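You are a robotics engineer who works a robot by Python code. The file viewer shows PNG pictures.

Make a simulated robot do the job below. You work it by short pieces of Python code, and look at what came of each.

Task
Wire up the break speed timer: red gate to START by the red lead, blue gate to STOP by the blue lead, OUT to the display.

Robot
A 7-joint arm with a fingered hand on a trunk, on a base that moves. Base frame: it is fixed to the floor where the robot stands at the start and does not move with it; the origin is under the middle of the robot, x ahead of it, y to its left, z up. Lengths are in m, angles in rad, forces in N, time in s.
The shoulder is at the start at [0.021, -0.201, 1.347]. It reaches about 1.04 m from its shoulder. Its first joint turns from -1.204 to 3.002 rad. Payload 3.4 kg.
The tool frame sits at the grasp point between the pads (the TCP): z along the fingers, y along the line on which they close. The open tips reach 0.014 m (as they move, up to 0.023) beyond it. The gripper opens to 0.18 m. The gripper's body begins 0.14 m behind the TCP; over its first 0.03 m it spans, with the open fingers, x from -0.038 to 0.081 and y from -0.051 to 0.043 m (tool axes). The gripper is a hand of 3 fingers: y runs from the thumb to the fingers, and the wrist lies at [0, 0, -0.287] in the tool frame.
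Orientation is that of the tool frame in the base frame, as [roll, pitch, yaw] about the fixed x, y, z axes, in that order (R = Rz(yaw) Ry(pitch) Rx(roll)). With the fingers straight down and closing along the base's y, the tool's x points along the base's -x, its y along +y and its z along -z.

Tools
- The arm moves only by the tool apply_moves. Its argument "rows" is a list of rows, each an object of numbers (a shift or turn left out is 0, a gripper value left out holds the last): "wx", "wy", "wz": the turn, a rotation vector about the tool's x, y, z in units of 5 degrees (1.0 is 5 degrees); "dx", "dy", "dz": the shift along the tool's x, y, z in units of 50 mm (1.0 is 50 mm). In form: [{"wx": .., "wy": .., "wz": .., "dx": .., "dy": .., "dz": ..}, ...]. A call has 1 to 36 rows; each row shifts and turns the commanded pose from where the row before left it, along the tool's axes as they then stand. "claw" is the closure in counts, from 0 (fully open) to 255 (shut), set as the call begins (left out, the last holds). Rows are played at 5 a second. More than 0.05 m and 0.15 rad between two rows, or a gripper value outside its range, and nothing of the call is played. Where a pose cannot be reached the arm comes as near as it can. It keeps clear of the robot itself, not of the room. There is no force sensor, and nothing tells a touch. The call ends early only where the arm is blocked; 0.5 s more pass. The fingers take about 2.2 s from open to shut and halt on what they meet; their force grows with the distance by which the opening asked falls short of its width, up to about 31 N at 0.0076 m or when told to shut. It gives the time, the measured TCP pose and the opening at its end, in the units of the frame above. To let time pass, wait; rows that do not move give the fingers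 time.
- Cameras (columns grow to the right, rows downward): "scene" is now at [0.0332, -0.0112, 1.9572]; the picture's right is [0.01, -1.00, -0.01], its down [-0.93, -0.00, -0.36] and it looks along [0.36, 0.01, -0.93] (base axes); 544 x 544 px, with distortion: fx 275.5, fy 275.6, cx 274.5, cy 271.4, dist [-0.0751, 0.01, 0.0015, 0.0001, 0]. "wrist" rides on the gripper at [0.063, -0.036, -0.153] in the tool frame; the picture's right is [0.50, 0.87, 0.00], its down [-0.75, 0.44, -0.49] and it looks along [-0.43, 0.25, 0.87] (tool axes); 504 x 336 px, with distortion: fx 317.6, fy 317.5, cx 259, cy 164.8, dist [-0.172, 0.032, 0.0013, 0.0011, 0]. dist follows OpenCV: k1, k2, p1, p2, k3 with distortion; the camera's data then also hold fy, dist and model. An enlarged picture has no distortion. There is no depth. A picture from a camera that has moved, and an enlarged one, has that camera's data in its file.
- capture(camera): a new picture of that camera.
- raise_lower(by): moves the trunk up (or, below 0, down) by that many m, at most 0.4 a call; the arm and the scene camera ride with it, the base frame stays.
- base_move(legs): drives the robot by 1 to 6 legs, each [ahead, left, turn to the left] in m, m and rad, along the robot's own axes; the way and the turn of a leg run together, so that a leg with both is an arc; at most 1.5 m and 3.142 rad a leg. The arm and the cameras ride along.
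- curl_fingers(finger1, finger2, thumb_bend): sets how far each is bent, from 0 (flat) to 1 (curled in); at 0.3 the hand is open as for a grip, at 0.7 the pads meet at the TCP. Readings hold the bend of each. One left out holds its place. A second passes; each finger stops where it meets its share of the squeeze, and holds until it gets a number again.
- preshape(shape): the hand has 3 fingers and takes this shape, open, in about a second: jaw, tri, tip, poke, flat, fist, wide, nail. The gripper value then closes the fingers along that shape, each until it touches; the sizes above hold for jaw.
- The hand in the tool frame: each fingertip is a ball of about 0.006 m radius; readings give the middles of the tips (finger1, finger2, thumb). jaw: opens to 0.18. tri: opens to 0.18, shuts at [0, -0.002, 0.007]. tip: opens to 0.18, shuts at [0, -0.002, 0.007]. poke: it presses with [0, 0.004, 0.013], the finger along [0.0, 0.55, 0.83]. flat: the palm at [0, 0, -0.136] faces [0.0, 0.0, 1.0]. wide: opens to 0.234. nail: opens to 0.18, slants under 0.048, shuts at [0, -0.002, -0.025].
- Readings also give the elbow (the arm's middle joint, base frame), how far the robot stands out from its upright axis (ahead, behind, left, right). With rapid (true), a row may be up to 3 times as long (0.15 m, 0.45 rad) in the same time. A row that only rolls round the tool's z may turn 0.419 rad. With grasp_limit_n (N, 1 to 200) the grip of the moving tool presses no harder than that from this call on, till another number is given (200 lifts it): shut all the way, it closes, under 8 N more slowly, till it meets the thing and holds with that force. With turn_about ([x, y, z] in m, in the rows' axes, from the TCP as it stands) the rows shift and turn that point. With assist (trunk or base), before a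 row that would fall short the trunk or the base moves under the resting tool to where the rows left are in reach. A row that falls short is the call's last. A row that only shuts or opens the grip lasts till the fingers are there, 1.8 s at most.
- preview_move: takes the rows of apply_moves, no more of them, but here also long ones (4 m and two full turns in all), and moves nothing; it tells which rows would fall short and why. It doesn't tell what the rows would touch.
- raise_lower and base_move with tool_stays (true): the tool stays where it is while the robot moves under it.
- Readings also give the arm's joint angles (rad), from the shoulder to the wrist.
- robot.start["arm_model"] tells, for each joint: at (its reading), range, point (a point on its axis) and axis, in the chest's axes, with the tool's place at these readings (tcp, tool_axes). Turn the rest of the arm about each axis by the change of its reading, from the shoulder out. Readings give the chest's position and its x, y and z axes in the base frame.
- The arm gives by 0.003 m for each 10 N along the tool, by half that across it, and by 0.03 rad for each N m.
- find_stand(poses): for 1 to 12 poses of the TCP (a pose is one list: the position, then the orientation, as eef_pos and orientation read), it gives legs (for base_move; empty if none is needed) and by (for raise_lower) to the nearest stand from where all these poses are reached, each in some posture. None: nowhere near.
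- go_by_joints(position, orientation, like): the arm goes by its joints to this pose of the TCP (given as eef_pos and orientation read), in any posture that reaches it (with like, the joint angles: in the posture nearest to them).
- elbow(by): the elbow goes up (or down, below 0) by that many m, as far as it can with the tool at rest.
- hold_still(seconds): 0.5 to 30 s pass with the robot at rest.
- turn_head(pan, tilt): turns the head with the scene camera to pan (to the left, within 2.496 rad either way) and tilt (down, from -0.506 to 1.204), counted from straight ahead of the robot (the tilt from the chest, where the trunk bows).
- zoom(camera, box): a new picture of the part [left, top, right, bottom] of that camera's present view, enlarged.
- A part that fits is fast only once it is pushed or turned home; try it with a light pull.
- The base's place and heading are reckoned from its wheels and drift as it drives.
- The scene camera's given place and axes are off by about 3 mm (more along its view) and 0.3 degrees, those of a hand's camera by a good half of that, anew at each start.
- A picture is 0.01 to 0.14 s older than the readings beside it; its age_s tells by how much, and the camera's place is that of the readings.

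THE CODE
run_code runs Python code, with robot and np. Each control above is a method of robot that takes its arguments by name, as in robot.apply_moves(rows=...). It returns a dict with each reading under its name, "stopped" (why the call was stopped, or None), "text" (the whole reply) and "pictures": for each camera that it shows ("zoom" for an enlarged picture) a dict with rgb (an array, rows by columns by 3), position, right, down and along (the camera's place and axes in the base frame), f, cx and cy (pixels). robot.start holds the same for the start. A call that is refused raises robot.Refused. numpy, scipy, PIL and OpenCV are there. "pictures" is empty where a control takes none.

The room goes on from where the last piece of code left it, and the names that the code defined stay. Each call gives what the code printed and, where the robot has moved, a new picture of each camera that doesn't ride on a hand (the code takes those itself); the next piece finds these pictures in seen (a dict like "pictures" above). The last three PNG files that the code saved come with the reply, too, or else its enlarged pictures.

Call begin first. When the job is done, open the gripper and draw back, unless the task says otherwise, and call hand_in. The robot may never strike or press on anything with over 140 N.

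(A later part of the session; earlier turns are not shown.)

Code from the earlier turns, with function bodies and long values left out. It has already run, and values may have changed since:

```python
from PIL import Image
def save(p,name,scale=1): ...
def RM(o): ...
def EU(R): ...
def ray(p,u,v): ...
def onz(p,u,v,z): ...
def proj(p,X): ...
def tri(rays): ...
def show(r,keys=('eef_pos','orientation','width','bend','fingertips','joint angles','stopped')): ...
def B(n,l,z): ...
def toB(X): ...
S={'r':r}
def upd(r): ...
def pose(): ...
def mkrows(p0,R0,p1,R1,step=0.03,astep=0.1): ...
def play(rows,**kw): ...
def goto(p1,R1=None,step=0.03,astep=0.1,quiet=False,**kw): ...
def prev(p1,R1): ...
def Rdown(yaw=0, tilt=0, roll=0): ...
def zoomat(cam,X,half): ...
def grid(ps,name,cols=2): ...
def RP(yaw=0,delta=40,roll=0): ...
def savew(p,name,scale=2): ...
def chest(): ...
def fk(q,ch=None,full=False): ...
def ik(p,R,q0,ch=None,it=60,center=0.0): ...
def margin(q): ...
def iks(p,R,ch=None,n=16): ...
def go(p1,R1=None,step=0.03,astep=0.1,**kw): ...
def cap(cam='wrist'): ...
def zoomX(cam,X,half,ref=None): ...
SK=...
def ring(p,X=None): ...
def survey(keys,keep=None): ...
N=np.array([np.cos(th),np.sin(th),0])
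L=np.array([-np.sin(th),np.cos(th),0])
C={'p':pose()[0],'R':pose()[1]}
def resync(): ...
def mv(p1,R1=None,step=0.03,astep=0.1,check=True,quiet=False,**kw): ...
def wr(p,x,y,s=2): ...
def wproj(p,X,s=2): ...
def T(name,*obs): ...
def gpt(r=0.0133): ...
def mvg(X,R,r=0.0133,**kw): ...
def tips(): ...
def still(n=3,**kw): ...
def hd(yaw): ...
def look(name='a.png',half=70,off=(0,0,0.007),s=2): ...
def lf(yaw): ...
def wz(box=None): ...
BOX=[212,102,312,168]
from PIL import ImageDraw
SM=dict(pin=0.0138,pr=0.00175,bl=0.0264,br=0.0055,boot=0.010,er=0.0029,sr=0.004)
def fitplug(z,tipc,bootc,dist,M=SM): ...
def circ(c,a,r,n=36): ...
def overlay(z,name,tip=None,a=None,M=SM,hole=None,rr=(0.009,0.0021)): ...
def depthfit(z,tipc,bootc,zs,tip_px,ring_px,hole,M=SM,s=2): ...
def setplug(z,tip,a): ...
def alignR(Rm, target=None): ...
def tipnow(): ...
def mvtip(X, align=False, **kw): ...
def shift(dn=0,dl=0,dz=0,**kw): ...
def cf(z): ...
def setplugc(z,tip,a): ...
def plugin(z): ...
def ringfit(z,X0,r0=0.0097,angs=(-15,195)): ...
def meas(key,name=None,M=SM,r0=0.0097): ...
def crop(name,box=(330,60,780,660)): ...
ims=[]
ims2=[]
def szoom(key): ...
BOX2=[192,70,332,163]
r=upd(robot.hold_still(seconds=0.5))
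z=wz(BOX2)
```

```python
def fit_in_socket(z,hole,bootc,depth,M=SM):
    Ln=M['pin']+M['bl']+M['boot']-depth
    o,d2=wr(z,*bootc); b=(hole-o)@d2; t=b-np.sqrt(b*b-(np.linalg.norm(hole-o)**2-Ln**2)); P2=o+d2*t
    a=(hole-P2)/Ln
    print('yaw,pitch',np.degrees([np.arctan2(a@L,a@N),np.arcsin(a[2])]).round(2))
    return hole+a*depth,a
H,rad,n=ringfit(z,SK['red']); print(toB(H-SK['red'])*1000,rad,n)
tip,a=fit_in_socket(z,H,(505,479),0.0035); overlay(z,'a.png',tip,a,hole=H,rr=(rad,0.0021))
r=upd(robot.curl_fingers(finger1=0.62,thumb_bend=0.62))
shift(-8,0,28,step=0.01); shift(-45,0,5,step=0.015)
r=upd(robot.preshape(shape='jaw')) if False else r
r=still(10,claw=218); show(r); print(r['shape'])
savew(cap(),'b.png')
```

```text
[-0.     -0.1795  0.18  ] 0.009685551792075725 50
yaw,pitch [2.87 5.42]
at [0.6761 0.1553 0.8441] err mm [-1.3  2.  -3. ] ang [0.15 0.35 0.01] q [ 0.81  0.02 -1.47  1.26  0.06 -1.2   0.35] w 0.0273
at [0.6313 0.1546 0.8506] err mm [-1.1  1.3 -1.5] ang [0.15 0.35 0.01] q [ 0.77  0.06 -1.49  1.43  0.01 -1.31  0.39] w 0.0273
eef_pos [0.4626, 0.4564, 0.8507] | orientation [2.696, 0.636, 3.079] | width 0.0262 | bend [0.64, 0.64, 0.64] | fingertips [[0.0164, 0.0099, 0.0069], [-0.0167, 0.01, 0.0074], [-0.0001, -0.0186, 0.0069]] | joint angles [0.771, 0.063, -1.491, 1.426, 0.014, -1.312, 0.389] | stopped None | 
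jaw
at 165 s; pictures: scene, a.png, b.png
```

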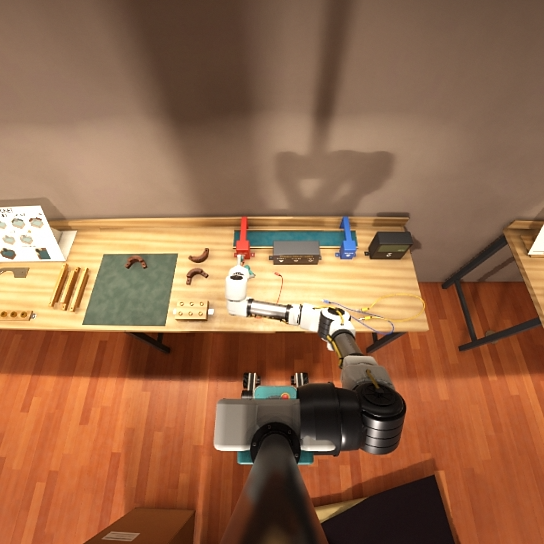

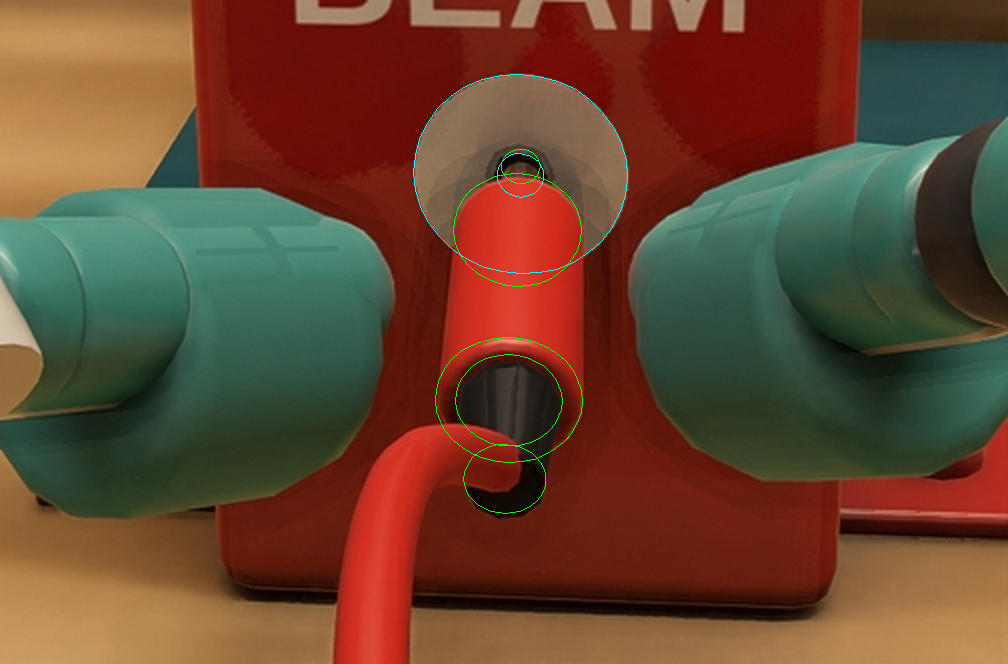

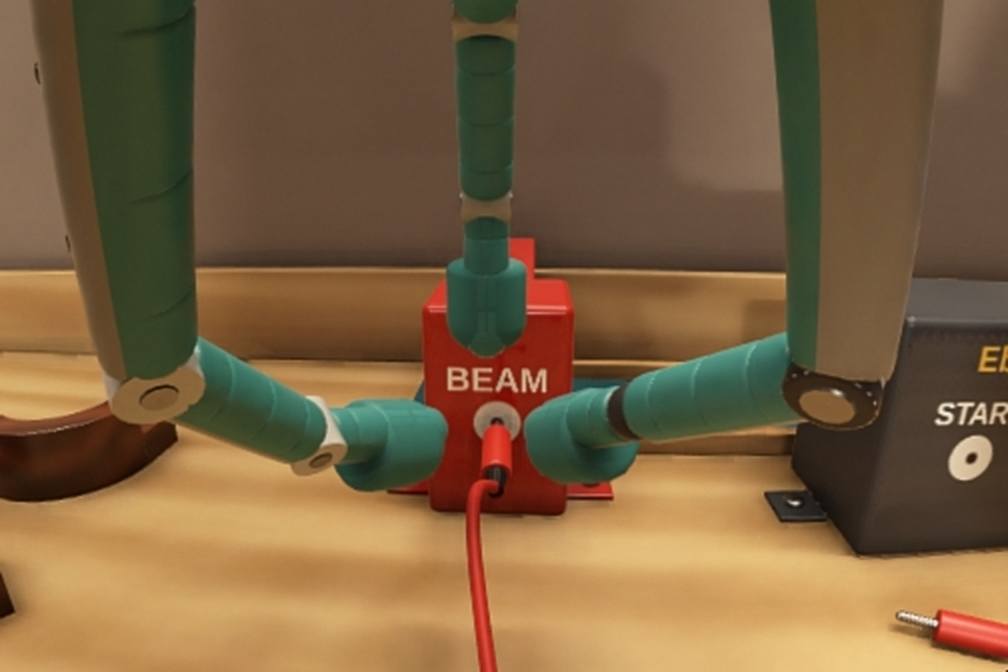

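```python
ex=np.array([0.5,0.866,0]); 
# where the middle of the three tips lies for the wrist camera, in the tool frame
CH=np.array([0,0,0.007])-0.0019*ex+0.00075*np.array([-0.75,0.44,-0.49])
def mvc(X,R,**kw):
    off=(pose()[0]-C['p'])*0   # commanded pose is tracked
    return mv(np.array(X)-R@CH,R,**kw)
R30=RP(0,30)
Xc=SK['red']+B(-0.027,-0.001,-0.001)
mvc(Xc+B(-0.02,0,0.03),R30,step=0.015,astep=0.06)
mvc(Xc+B(0,0,0.015),R30,step=0.008)
mvc(Xc+B(0,0,0.003),R30,step=0.005)
BOX3=[192,86,332,179]
z=wz(BOX3); overlay(z,'a.png',tip,a,hole=SK['red'],rr=(0.0097,0.0021))
p,R=pose(); print(toB(p+R@CH-Xc)*1000, wproj(z,p+R@CH))
savew(cap(),'b.png')
```

```text
at [0.6568 0.1591 0.8378] err mm [-0.7  1.9  0.4] ang [0.07 0.27 0.05] q [ 0.71 -0.   -1.59  1.18 -0.36 -1.21  0.68] w 0.0262
at [0.676  0.1584 0.8212] err mm [-1.5  1.1 -1.2] ang [0.21 0.29 0.08] q [ 0.72 -0.04 -1.6   1.06 -0.36 -1.13  0.71] w 0.0262
at [0.6758 0.1585 0.81  ] err mm [-1.7  1.2 -0.4] ang [0.21 0.29 0.08] q [ 0.72 -0.05 -1.6   1.02 -0.38 -1.1   0.73] w 0.0262
[-1.7131  1.2681  2.5856] [538.3007 310.445 ]
at 169 s; pictures: scene, a.png, b.png
```

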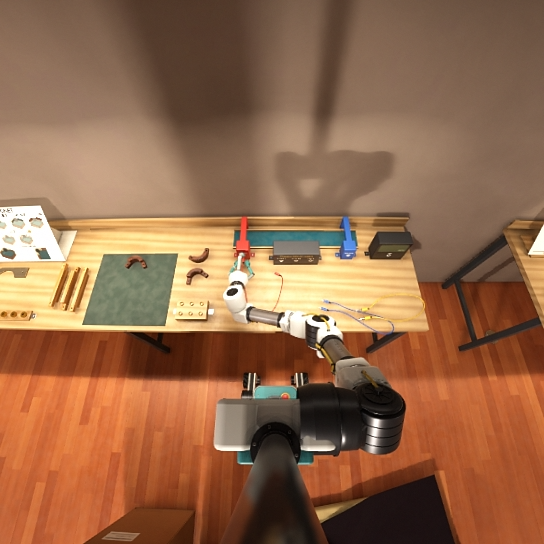

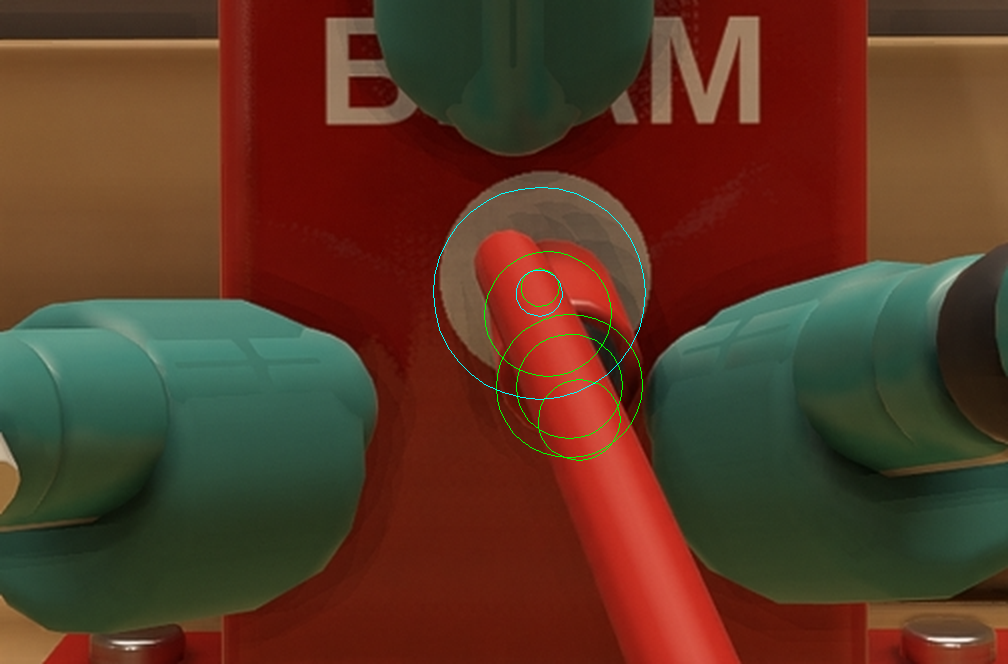

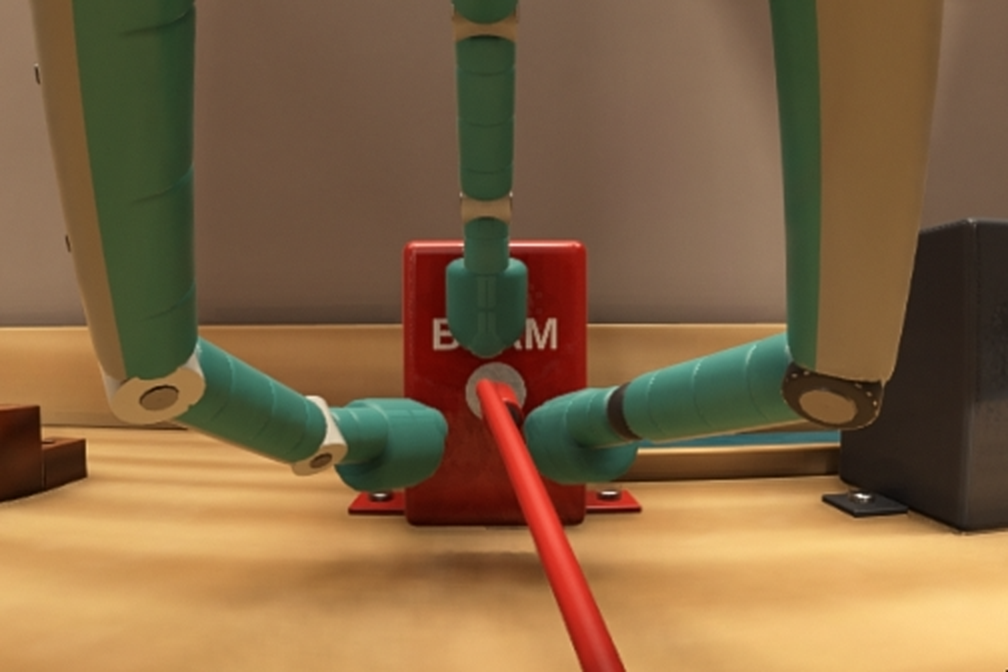

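```python
o,d=wr(z,513,300); oc,Rc=cf(z); CHC=Rc.T@(d*0.178)
def chuck(z):
    o,Rc=cf(z); return o+Rc@CHC
def measc(key,name=None,r0=0.0097,angs=(-15,195)):
    z=wz(BOX3); X,rad,n=ringfit(z,SK[key],r0,angs); e=toB(X-chuck(z))*1000
    print('hole - chuck mm',e.round(2),'r',round(rad*1000,2),n)
    if name: overlay(z,name,hole=X,rr=(rad,))
    return e,z
e,z=measc('red')
shift(e[0]-27,e[1]-0.9,e[2]-1.6); e,z=measc('red','a.png')
```

```text
hole - chuck mm [26.13 -2.77 -0.62] r 9.65 50
at [0.6758 0.155  0.8062] err mm [-0.8  1.4 -2. ] ang [0.21 0.29 0.08] q [ 0.72 -0.04 -1.62  1.03 -0.36 -1.11  0.75] w 0.0262
hole - chuck mm [27.89  0.92  1.82] r 9.69 43
at 169 s; pictures: scene, a.png
```

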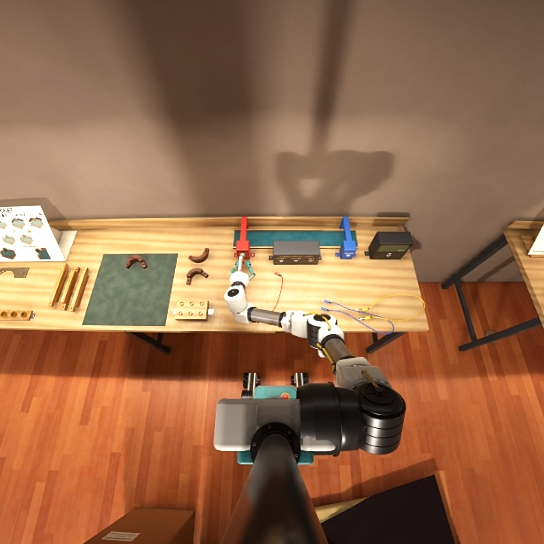

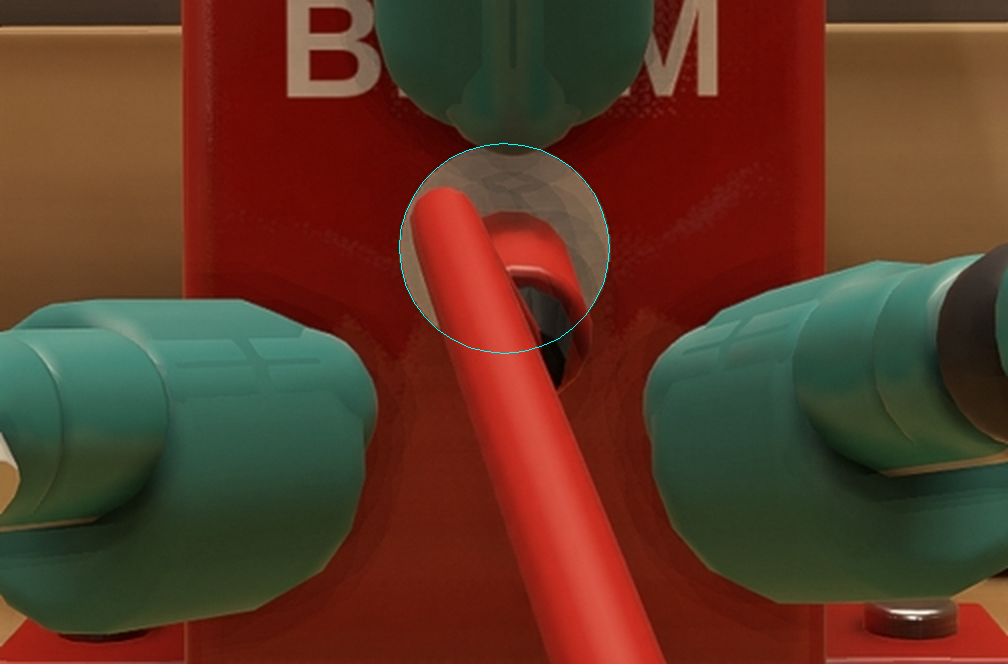

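```python
r=still(8,claw=255,grasp_limit_n=20); show(r); print(tips())
e,z=measc('red','a.png'); grid([szoom('red')],'b.png',1)
```

```text
eef_pos [0.4998, 0.4794, 0.8083] | orientation [2.421, 0.846, 2.821] | width 0.0113 | bend [0.69, 0.69, 0.67] | fingertips [[0.0076, 0.006, 0.0074], [-0.0084, 0.0052, 0.0061], [-0.0003, -0.0091, 0.0044]] | joint angles [0.724, -0.037, -1.625, 1.03, -0.37, -1.11, 0.752] | stopped None | 
[[0.6795 0.1643 0.8015]
 [0.6851 0.1556 0.8138]
 [0.6766 0.1473 0.8024]]
hole - chuck mm [26.29  2.72 -0.88] r 9.79 7
at 172 s; pictures: scene, a.png, b.png
```

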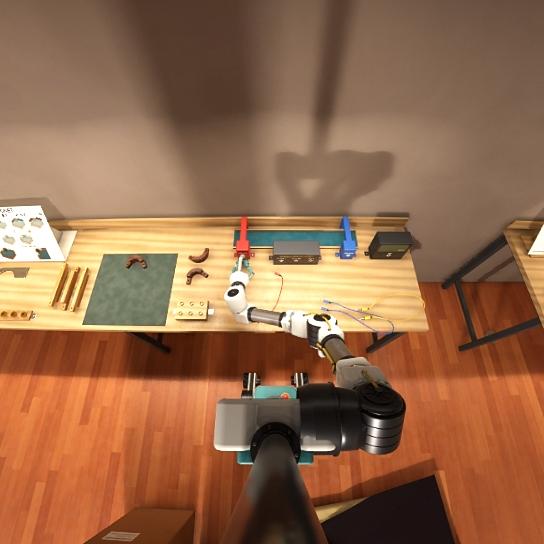

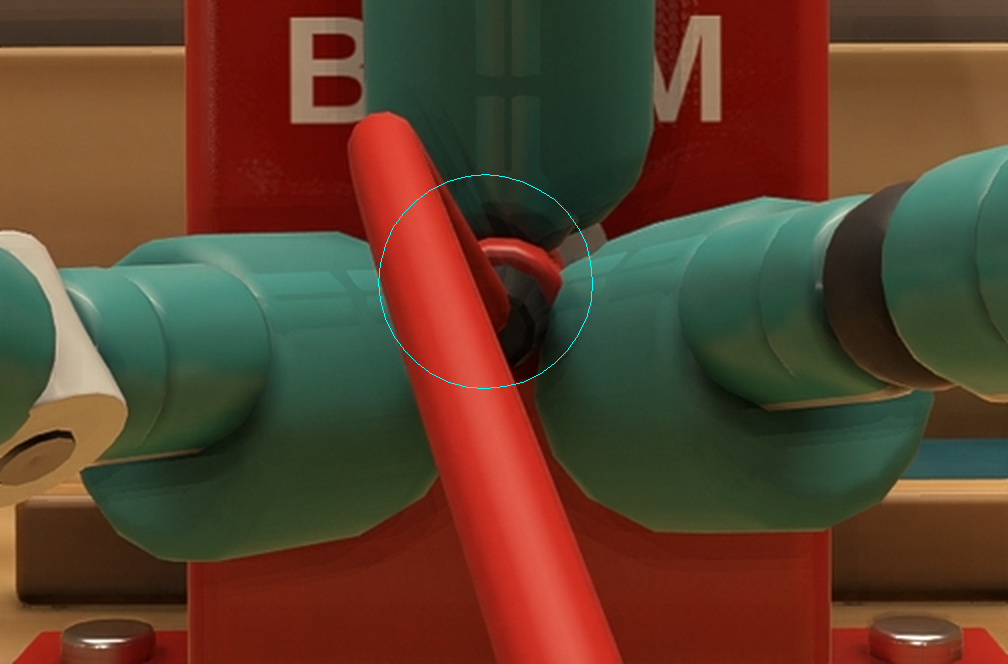

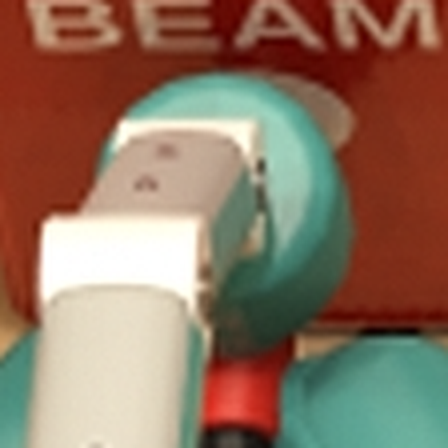

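```python
r=still(3,claw=255,grasp_limit_n=200); show(r)
ims=[];ims2=[]
def step_look(key,dn,dl=0,dz=0):
    shift(dn,dl,dz); z=wz(BOX3); savew(z,'t.png'); ims.append(crop('t.png',(270,0,720,450))); ims2.append(szoom(key))
    print('  cam',toB(z['position']),S['r']['fingertips'])
step_look('red',0,-0.3,0)
for i in range(2): step_look('red',3)
grid(ims+ims2,'a.png',3)
```

```text
eef_pos [0.5007, 0.4801, 0.8121] | orientation [2.417, 0.848, 2.818] | width 0.0121 | bend [0.68, 0.7, 0.67] | fingertips [[0.0076, 0.006, 0.0074], [-0.0065, 0.0045, 0.0049], [0.0004, -0.0078, 0.0049]] | joint angles [0.724, -0.037, -1.625, 1.03, -0.374, -1.11, 0.754] | stopped None | 
at [0.676  0.1553 0.812 ] err mm [-0.6  2.1  3.8] ang [ 0.36 -0.33  0.27] q [ 0.72 -0.04 -1.62  1.03 -0.37 -1.11  0.75] w 0.0121
  cam [0.5067 0.1547 0.8239] [[0.0076, 0.006, 0.0074], [-0.0065, 0.0045, 0.0049], [0.0004, -0.0078, 0.0049]]
at [0.6762 0.1568 0.811 ] err mm [-3.4  3.6  2.8] ang [ 0.34 -0.3   0.28] q [ 0.73 -0.04 -1.62  1.02 -0.37 -1.11  0.75] w 0.0125
  cam [0.5069 0.1542 0.824 ] [[0.0093, 0.0061, 0.0064], [-0.0055, 0.0039, 0.0048], [0.0004, -0.0078, 0.0049]]
at [0.6802 0.1568 0.8103] err mm [-2.4  3.5  2.1] ang [ 0.25 -0.28  0.2 ] q [ 0.73 -0.04 -1.62  1.01 -0.37 -1.1   0.75] w 0.0122
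  cam [0.5108 0.1553 0.8244] [[0.0093, 0.0061, 0.0064], [-0.0055, 0.0039, 0.0048], [0.0004, -0.0078, 0.0049]]
at 174 s; pictures: scene, t.png, a.png
```

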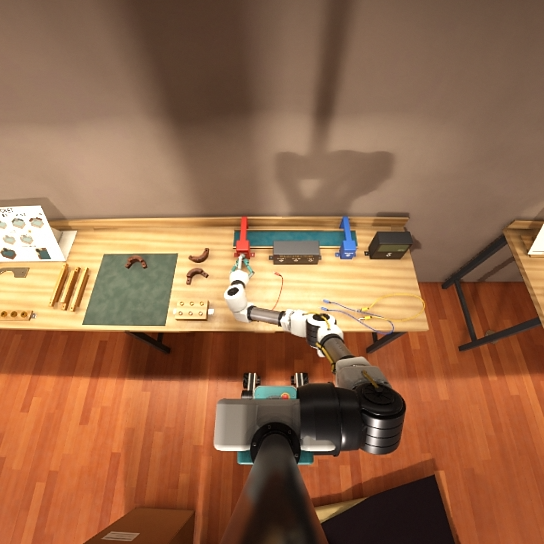

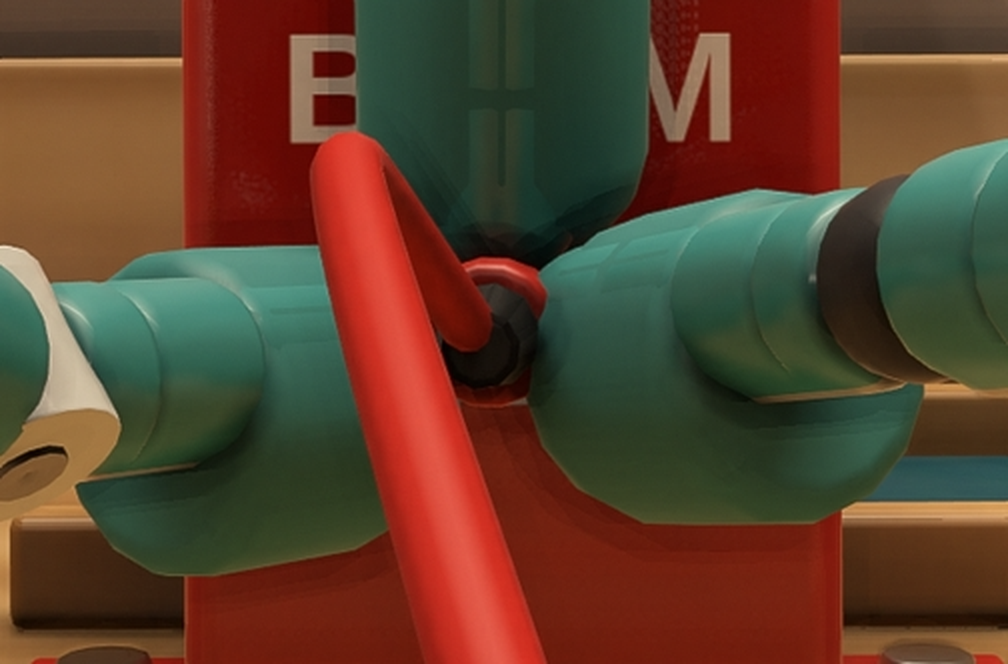

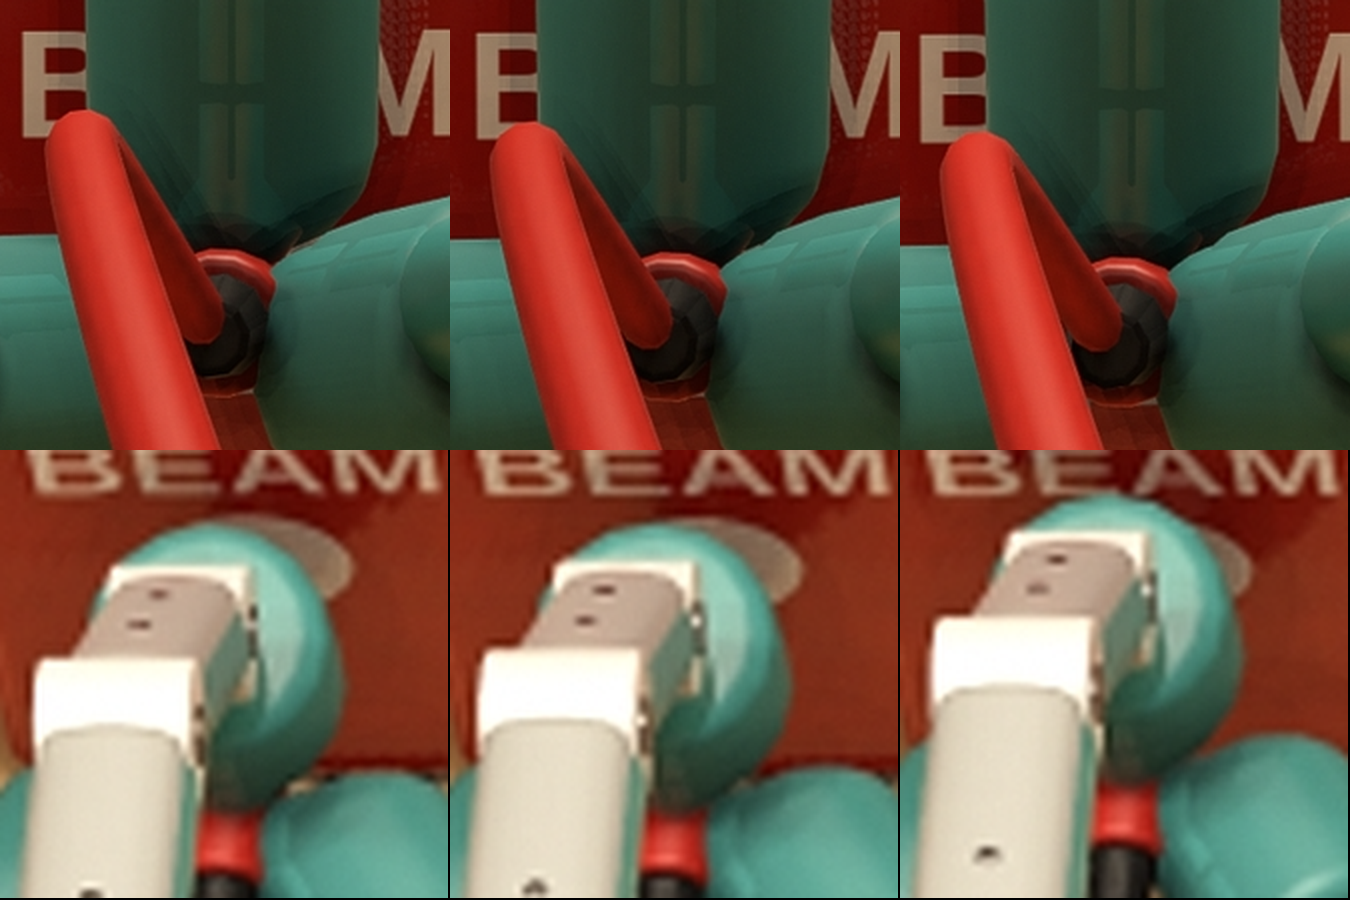

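```python
ims=[];ims2=[]
step_look('red',1,0,2.5)
for i in range(2): step_look('red',3)
grid(ims+ims2,'a.png',3)
```

```text
at [0.6797 0.1544 0.812 ] err mm [-4.   1.2  1.3] ang [ 0.21 -0.06  0.1 ] q [ 0.73 -0.04 -1.62  1.02 -0.36 -1.1   0.74] w 0.012
  cam [0.5105 0.1533 0.8255] [[0.0093, 0.0061, 0.0064], [-0.0051, 0.0037, 0.005], [0.0004, -0.0078, 0.0049]]
at [0.6828 0.1563 0.8124] err mm [-3.9  3.   1.7] ang [ 0.35 -0.05  0.18] q [ 0.73 -0.04 -1.62  1.01 -0.36 -1.1   0.74] w 0.0121
  cam [0.5119 0.1547 0.8258] [[0.0104, 0.0045, 0.0067], [-0.0051, 0.0037, 0.005], [0.0004, -0.0078, 0.0049]]
at [0.6842 0.1566 0.8128] err mm [-5.4  3.3  2.1] ang [ 0.35 -0.05  0.24] q [ 0.74 -0.05 -1.62  1.   -0.36 -1.09  0.74] w 0.012
  cam [0.5162 0.1546 0.8293] [[0.011, 0.0046, 0.0075], [-0.0042, 0.0031, 0.0043], [0.0004, -0.0078, 0.0049]]
at 177 s; pictures: scene, t.png, a.png
```

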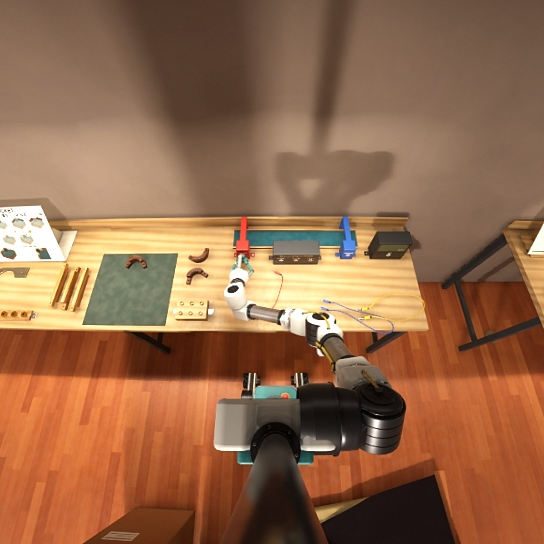

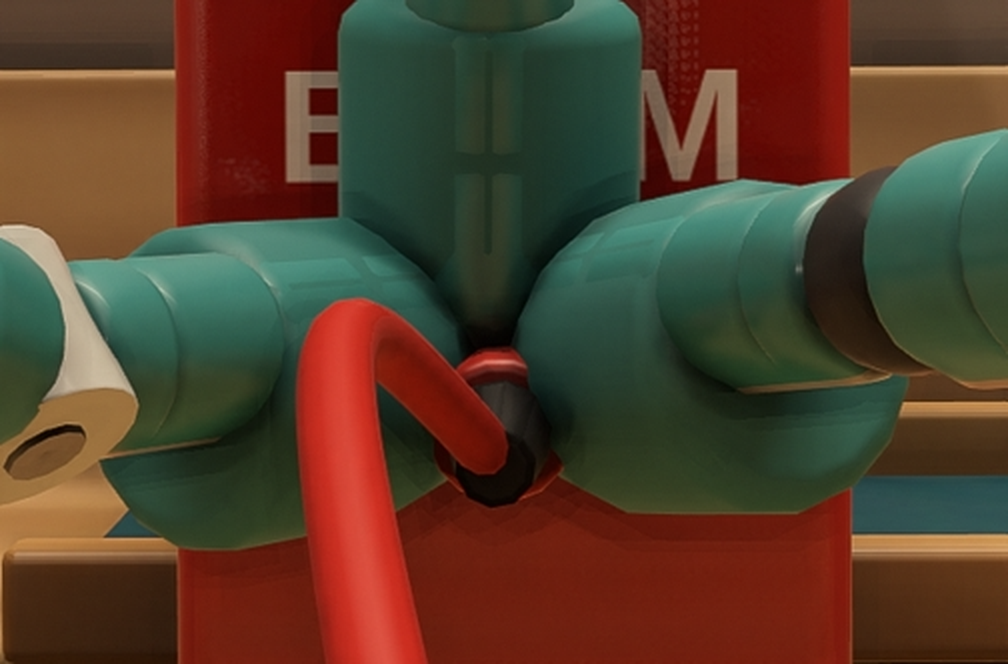

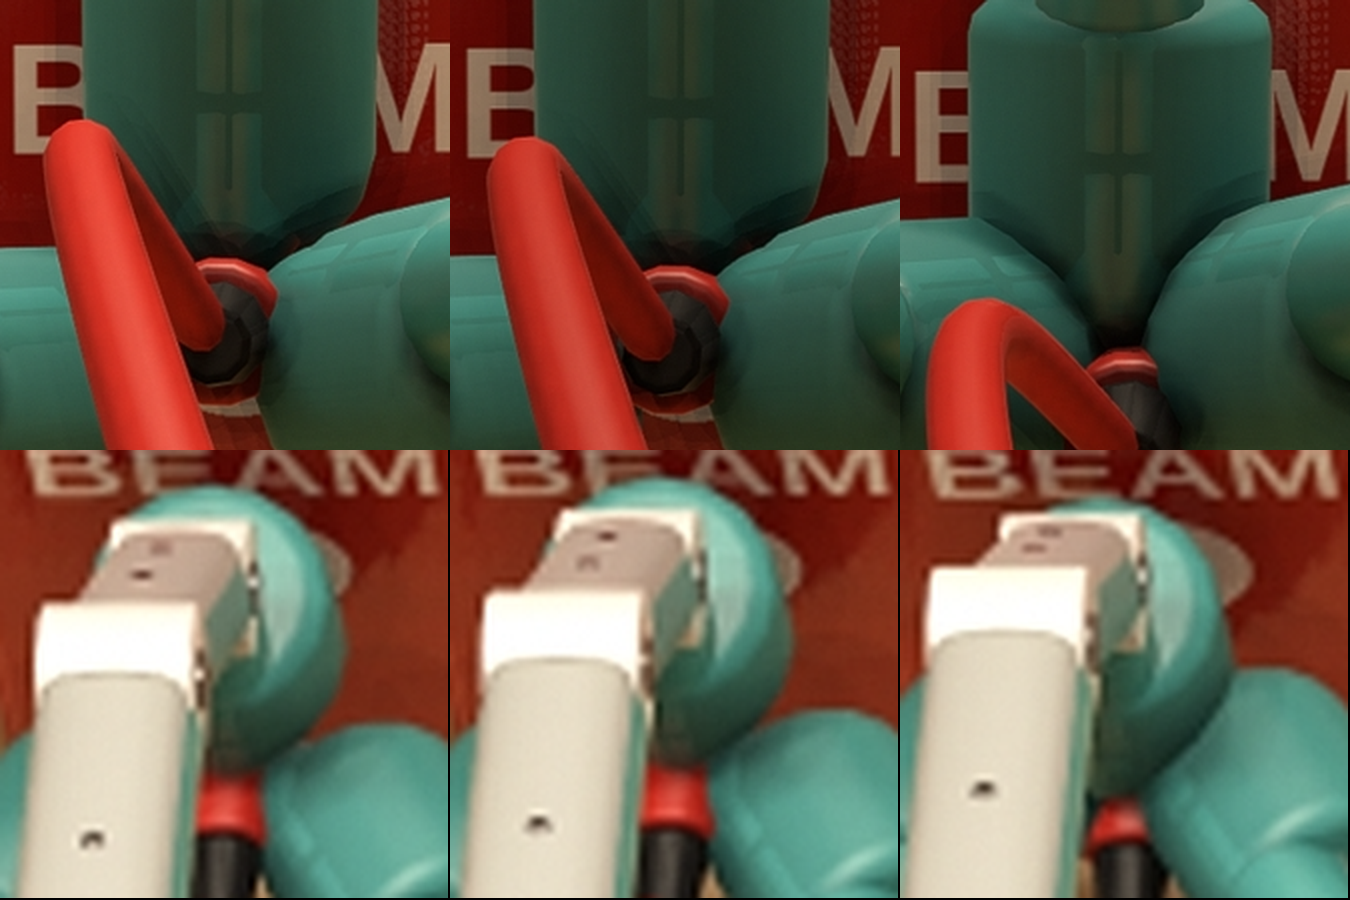

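```python
r=still(5,claw=222); show(r)
z=wz(BOX3); savew(z,'a.png')
shift(-6,0,0)
mvc(SK['red']+B(-0.035,0,0.03),R30,step=0.01)
mvc(SK['red']+B(-0.075,0,0.045),RP(0,55),step=0.015)
z=wz(BOX2); savew(z,'b.png'); grid([szoom('red')],'c.png',1)
```

```text
eef_pos [0.5112, 0.4863, 0.8099] | orientation [2.429, 0.843, 2.828] | width 0.024 | bend [0.65, 0.65, 0.65] | fingertips [[0.0156, 0.0094, 0.0065], [-0.015, 0.009, 0.0074], [-0.0005, -0.0185, 0.0065]] | joint angles [0.738, -0.051, -1.614, 0.991, -0.353, -1.08, 0.742] | stopped None | 
at [0.684  0.155  0.8111] err mm [0.4 1.7 0.4] ang [0.19 0.22 0.24] q [ 0.73 -0.04 -1.61  1.02 -0.36 -1.1   0.74] w 0.024
at [0.6678 0.1609 0.8356] err mm [-1.7  2.7 -2.8] ang [0.25 0.33 0.14] q [ 0.73 -0.02 -1.59  1.14 -0.35 -1.18  0.68] w 0.024
at [0.6315 0.1601 0.8535] err mm [ 0.2  1.9 -2.2] ang [0.05 0.09 0.05] q [ 0.79 -0.02 -1.39  1.36  0.17 -1.41  0.31] w 0.024
at 182 s; pictures: scene, a.png, b.png, c.png
```

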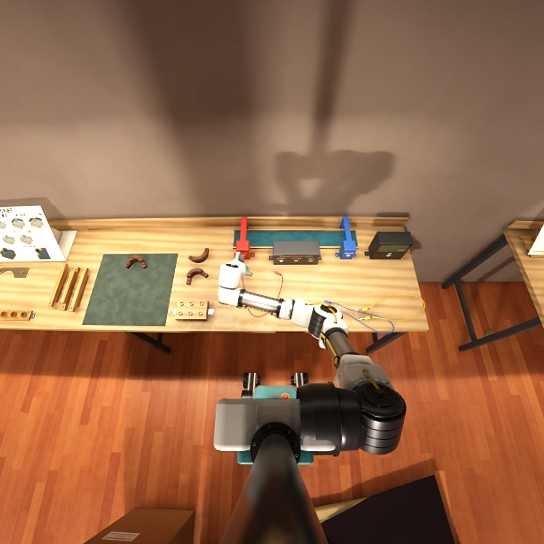

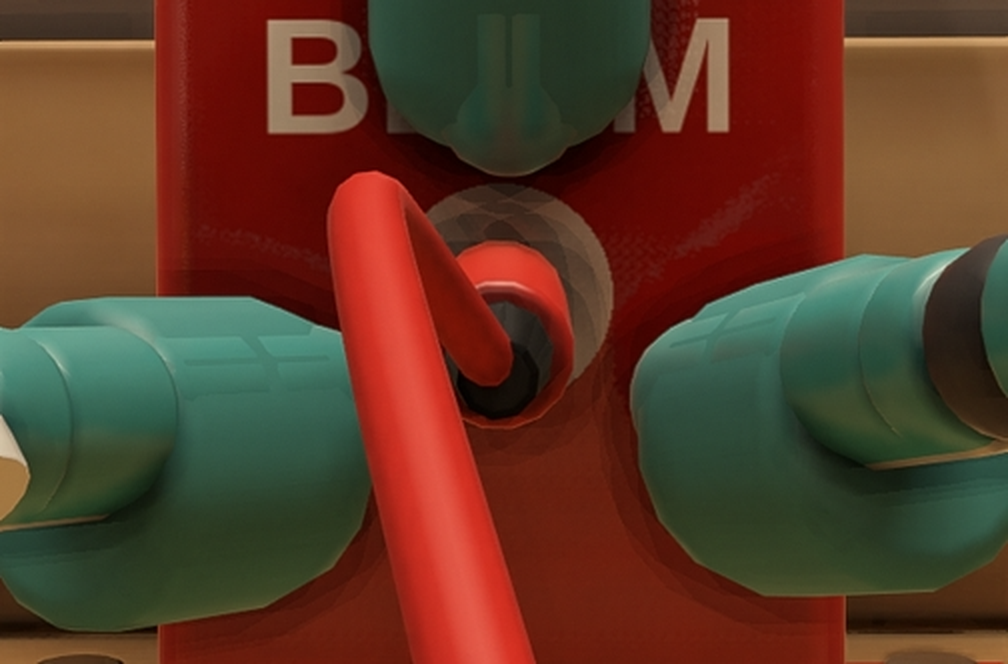

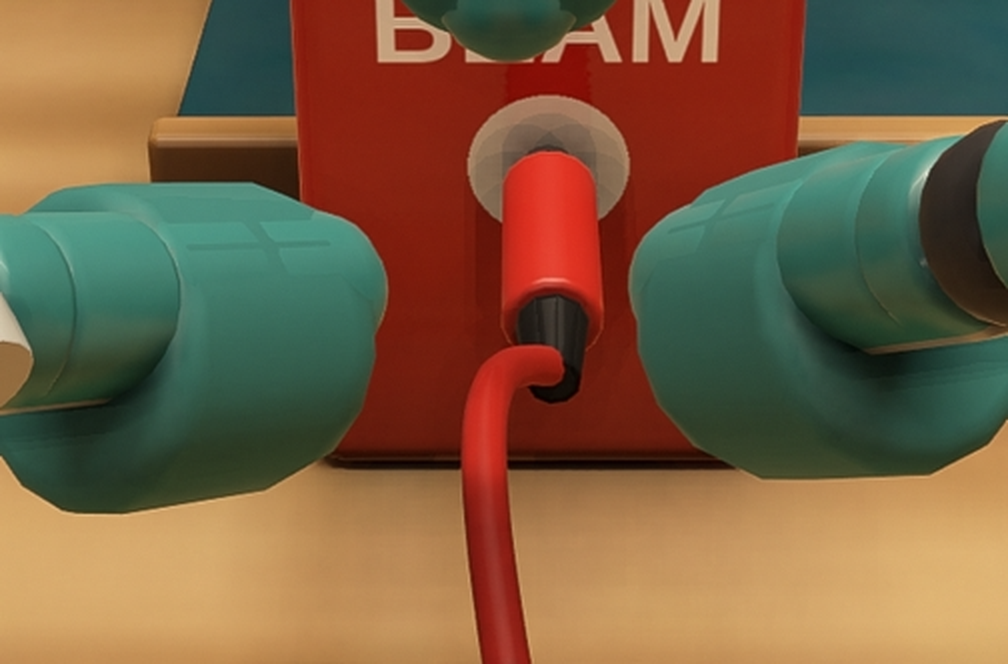

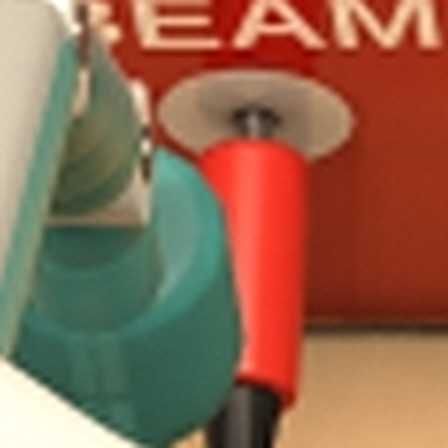

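```python
r=upd(robot.curl_fingers(finger1=0.645,finger2=0.1,thumb_bend=0.645)); r=upd(robot.hold_still(seconds=1)); show(r)
z5=wz(BOX); o,d=wr(z5,512,378); oc,Rc=cf(z5); PINC=Rc.T@(d*0.177)
def pinch(z):
    o,Rc=cf(z); return o+Rc@PINC
def measp(key,name=None,r0=0.0097,angs=(-15,195),box=None):
    z=wz(box or BOX3); X,rad,n=ringfit(z,SK[key],r0,angs); e=toB(X-pinch(z))*1000
    print('hole - pinch mm',e.round(2),'r',round(rad*1000,2),n); z['H']=X
    if name:
        overlay(z,name,hole=X,rr=(rad,))
        im=Image.open(name); d=ImageDraw.Draw(im)
        for s in (0,0.01,0.02,0.03,0.04,0.05):
            u,v=wproj(z,X-N*s); d.line([u-5,v,u+5,v],fill=(255,255,0)); d.line([u,v-5,u,v+5],fill=(255,255,0))
        u,v=wproj(z,pinch(z)); d.ellipse([u-4,v-4,u+4,v+4],outline=(0,255,0))
        im.save(name)
    return e,z
R42=RP(0,42)
mvg(SK['red']+B(-0.040,-0.001,0.025),R42,r=0.009,step=0.012)
mvg(SK['red']+B(-0.039,-0.001,0.004),R42,r=0.009,step=0.007)
e,z=measp('red')
shift(e[0]-38,e[1],e[2]); upd(robot.hold_still(seconds=0.5)); e,z=measp('red','a.png')
```

```text
eef_pos [0.4601, 0.4615, 0.8534] | orientation [2.805, 0.52, 3.067] | width 0.0192 | bend [0.64, 0.1, 0.64] | fingertips [[0.0175, 0.0099, 0.0068], [-0.1076, 0.0635, -0.0058], [-0.0006, -0.0197, 0.0062]] | joint angles [0.789, -0.017, -1.389, 1.363, 0.169, -1.414, 0.311] | stopped None | 
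at [0.6674 0.1565 0.8373] err mm [-1.   1.2 -1.4] ang [-0.02  0.41 -0.07] q [ 0.77 -0.02 -1.5   1.22 -0.07 -1.24  0.47] w 0.0193
at [0.6676 0.157  0.8148] err mm [-1.8  1.7 -2.9] ang [ 0.05  0.28 -0.07] q [ 0.75 -0.03 -1.51  1.15 -0.1  -1.18  0.5 ] w 0.0193
hole - pinch mm [37.85 -1.23 -2.69] r 9.67 50
at [0.6671 0.1555 0.8145] err mm [-2.1  1.4 -0.5] ang [ 0.05  0.28 -0.07] q [ 0.75 -0.03 -1.51  1.15 -0.1  -1.18  0.5 ] w 0.0193
hole - pinch mm [37.83 -0.01 -0.03] r 9.61 50
at 189 s; pictures: scene, a.png
```

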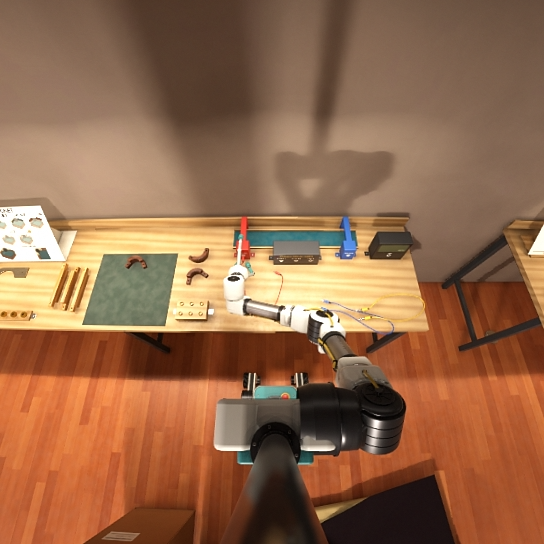

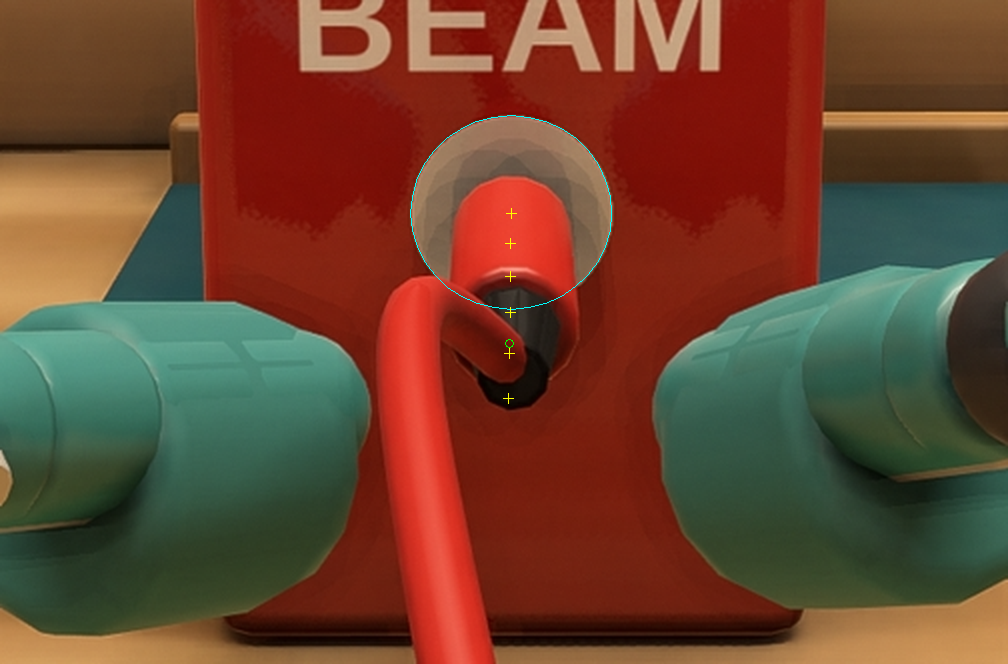

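```python
shift(0,-0.2,-0.7)
r=upd(robot.curl_fingers(finger1=0.69,thumb_bend=0.69)); r=upd(robot.hold_still(seconds=0.5)); show(r); print(tips())
e,z=measp('red','a.png'); grid([szoom('red')],'b.png',1)
```

```text
at [0.6673 0.1556 0.8121] err mm [-1.9  1.7 -2.2] ang [ 0.05  0.28 -0.07] q [ 0.75 -0.03 -1.51  1.15 -0.1  -1.18  0.5 ] w 0.0193
eef_pos [0.4936, 0.4773, 0.8123] | orientation [2.638, 0.695, 2.969] | width 0.0 | bend [0.7, 0.1, 0.67] | fingertips [[0.0071, 0.0031, 0.007], [-0.1076, 0.0635, -0.0058], [0.0001, -0.0096, 0.0056]] | joint angles [0.75, -0.031, -1.511, 1.148, -0.099, -1.178, 0.503] | stopped None | 
[[0.6706 0.1629 0.8042]
 [0.7483 0.1577 0.9086]
 [0.6694 0.1484 0.8049]]
hole - pinch mm [38.62 -0.35  0.63] r 9.68 50
at 191 s; pictures: scene, a.png, b.png
```

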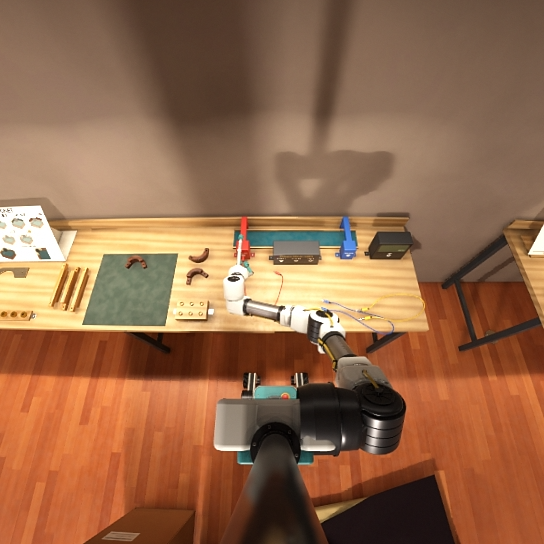

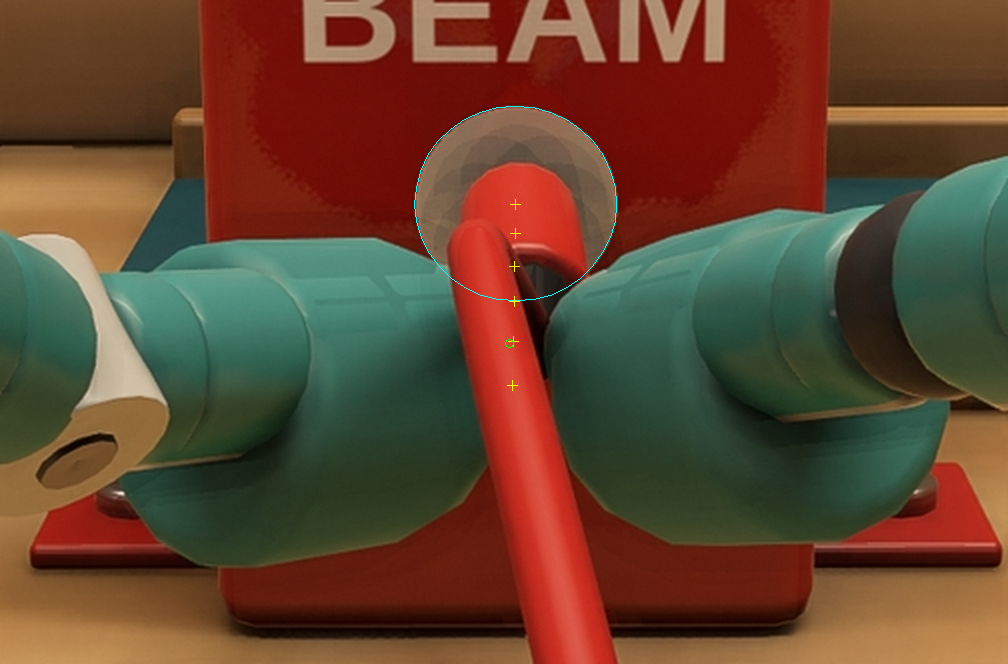

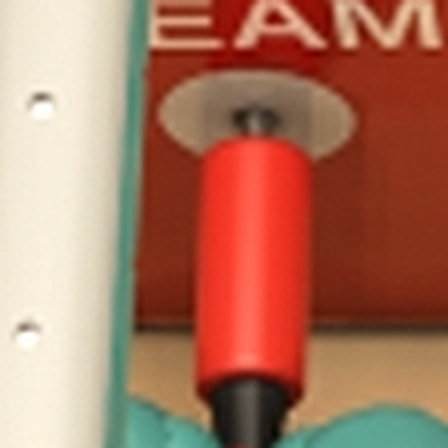

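```python
def pushsteps(key,steps,r0=0.0097):
    ims=[];ims2=[]
    for s in steps:
        shift(*s); e,z=measp(key,'t.png',r0); ims.append(crop('t.png',(290,60,740,510))); ims2.append(szoom(key)); print('   ',S['r']['fingertips'])
    grid(ims+ims2,'a.png',len(steps)); os.remove('t.png'); return e
import os
e=pushsteps('red',[(3,0,0),(3,0,0),(2.5,0,0)])
```

```text
at [0.6689 0.1564 0.8125] err mm [-3.4  2.5 -1.8] ang [-0.05  0.36 -0.07] q [ 0.75 -0.03 -1.51  1.14 -0.1  -1.18  0.5 ] w 0.0
hole - pinch mm [38.32 -0.09  0.77] r 9.69 50
    [[0.0071, 0.0031, 0.007], [-0.1076, 0.0635, -0.0058], [0.0004, -0.0113, 0.0057]]
at [0.6725 0.1552 0.812 ] err mm [-2.7  1.3 -2.3] ang [-0.05  0.36 -0.07] q [ 0.76 -0.04 -1.51  1.13 -0.09 -1.17  0.5 ] w 0.0026
hole - pinch mm [34.23  1.53  1.03] r 9.71 50
    [[0.0087, 0.0057, 0.0076], [-0.1076, 0.0635, -0.0058], [-0.0005, -0.0091, 0.0081]]
at [0.6754 0.157  0.8135] err mm [-2.4  3.1 -0.8] ang [ 0.05  0.42 -0.09] q [ 0.76 -0.04 -1.5   1.12 -0.09 -1.16  0.49] w 0.0021
hole - pinch mm [30.89 -0.28 -0.44] r 9.71 50
    [[0.0082, 0.0025, 0.0059], [-0.1076, 0.0635, -0.0058], [-0.0007, -0.0113, 0.0082]]
at 193 s; pictures: scene, a.png
```

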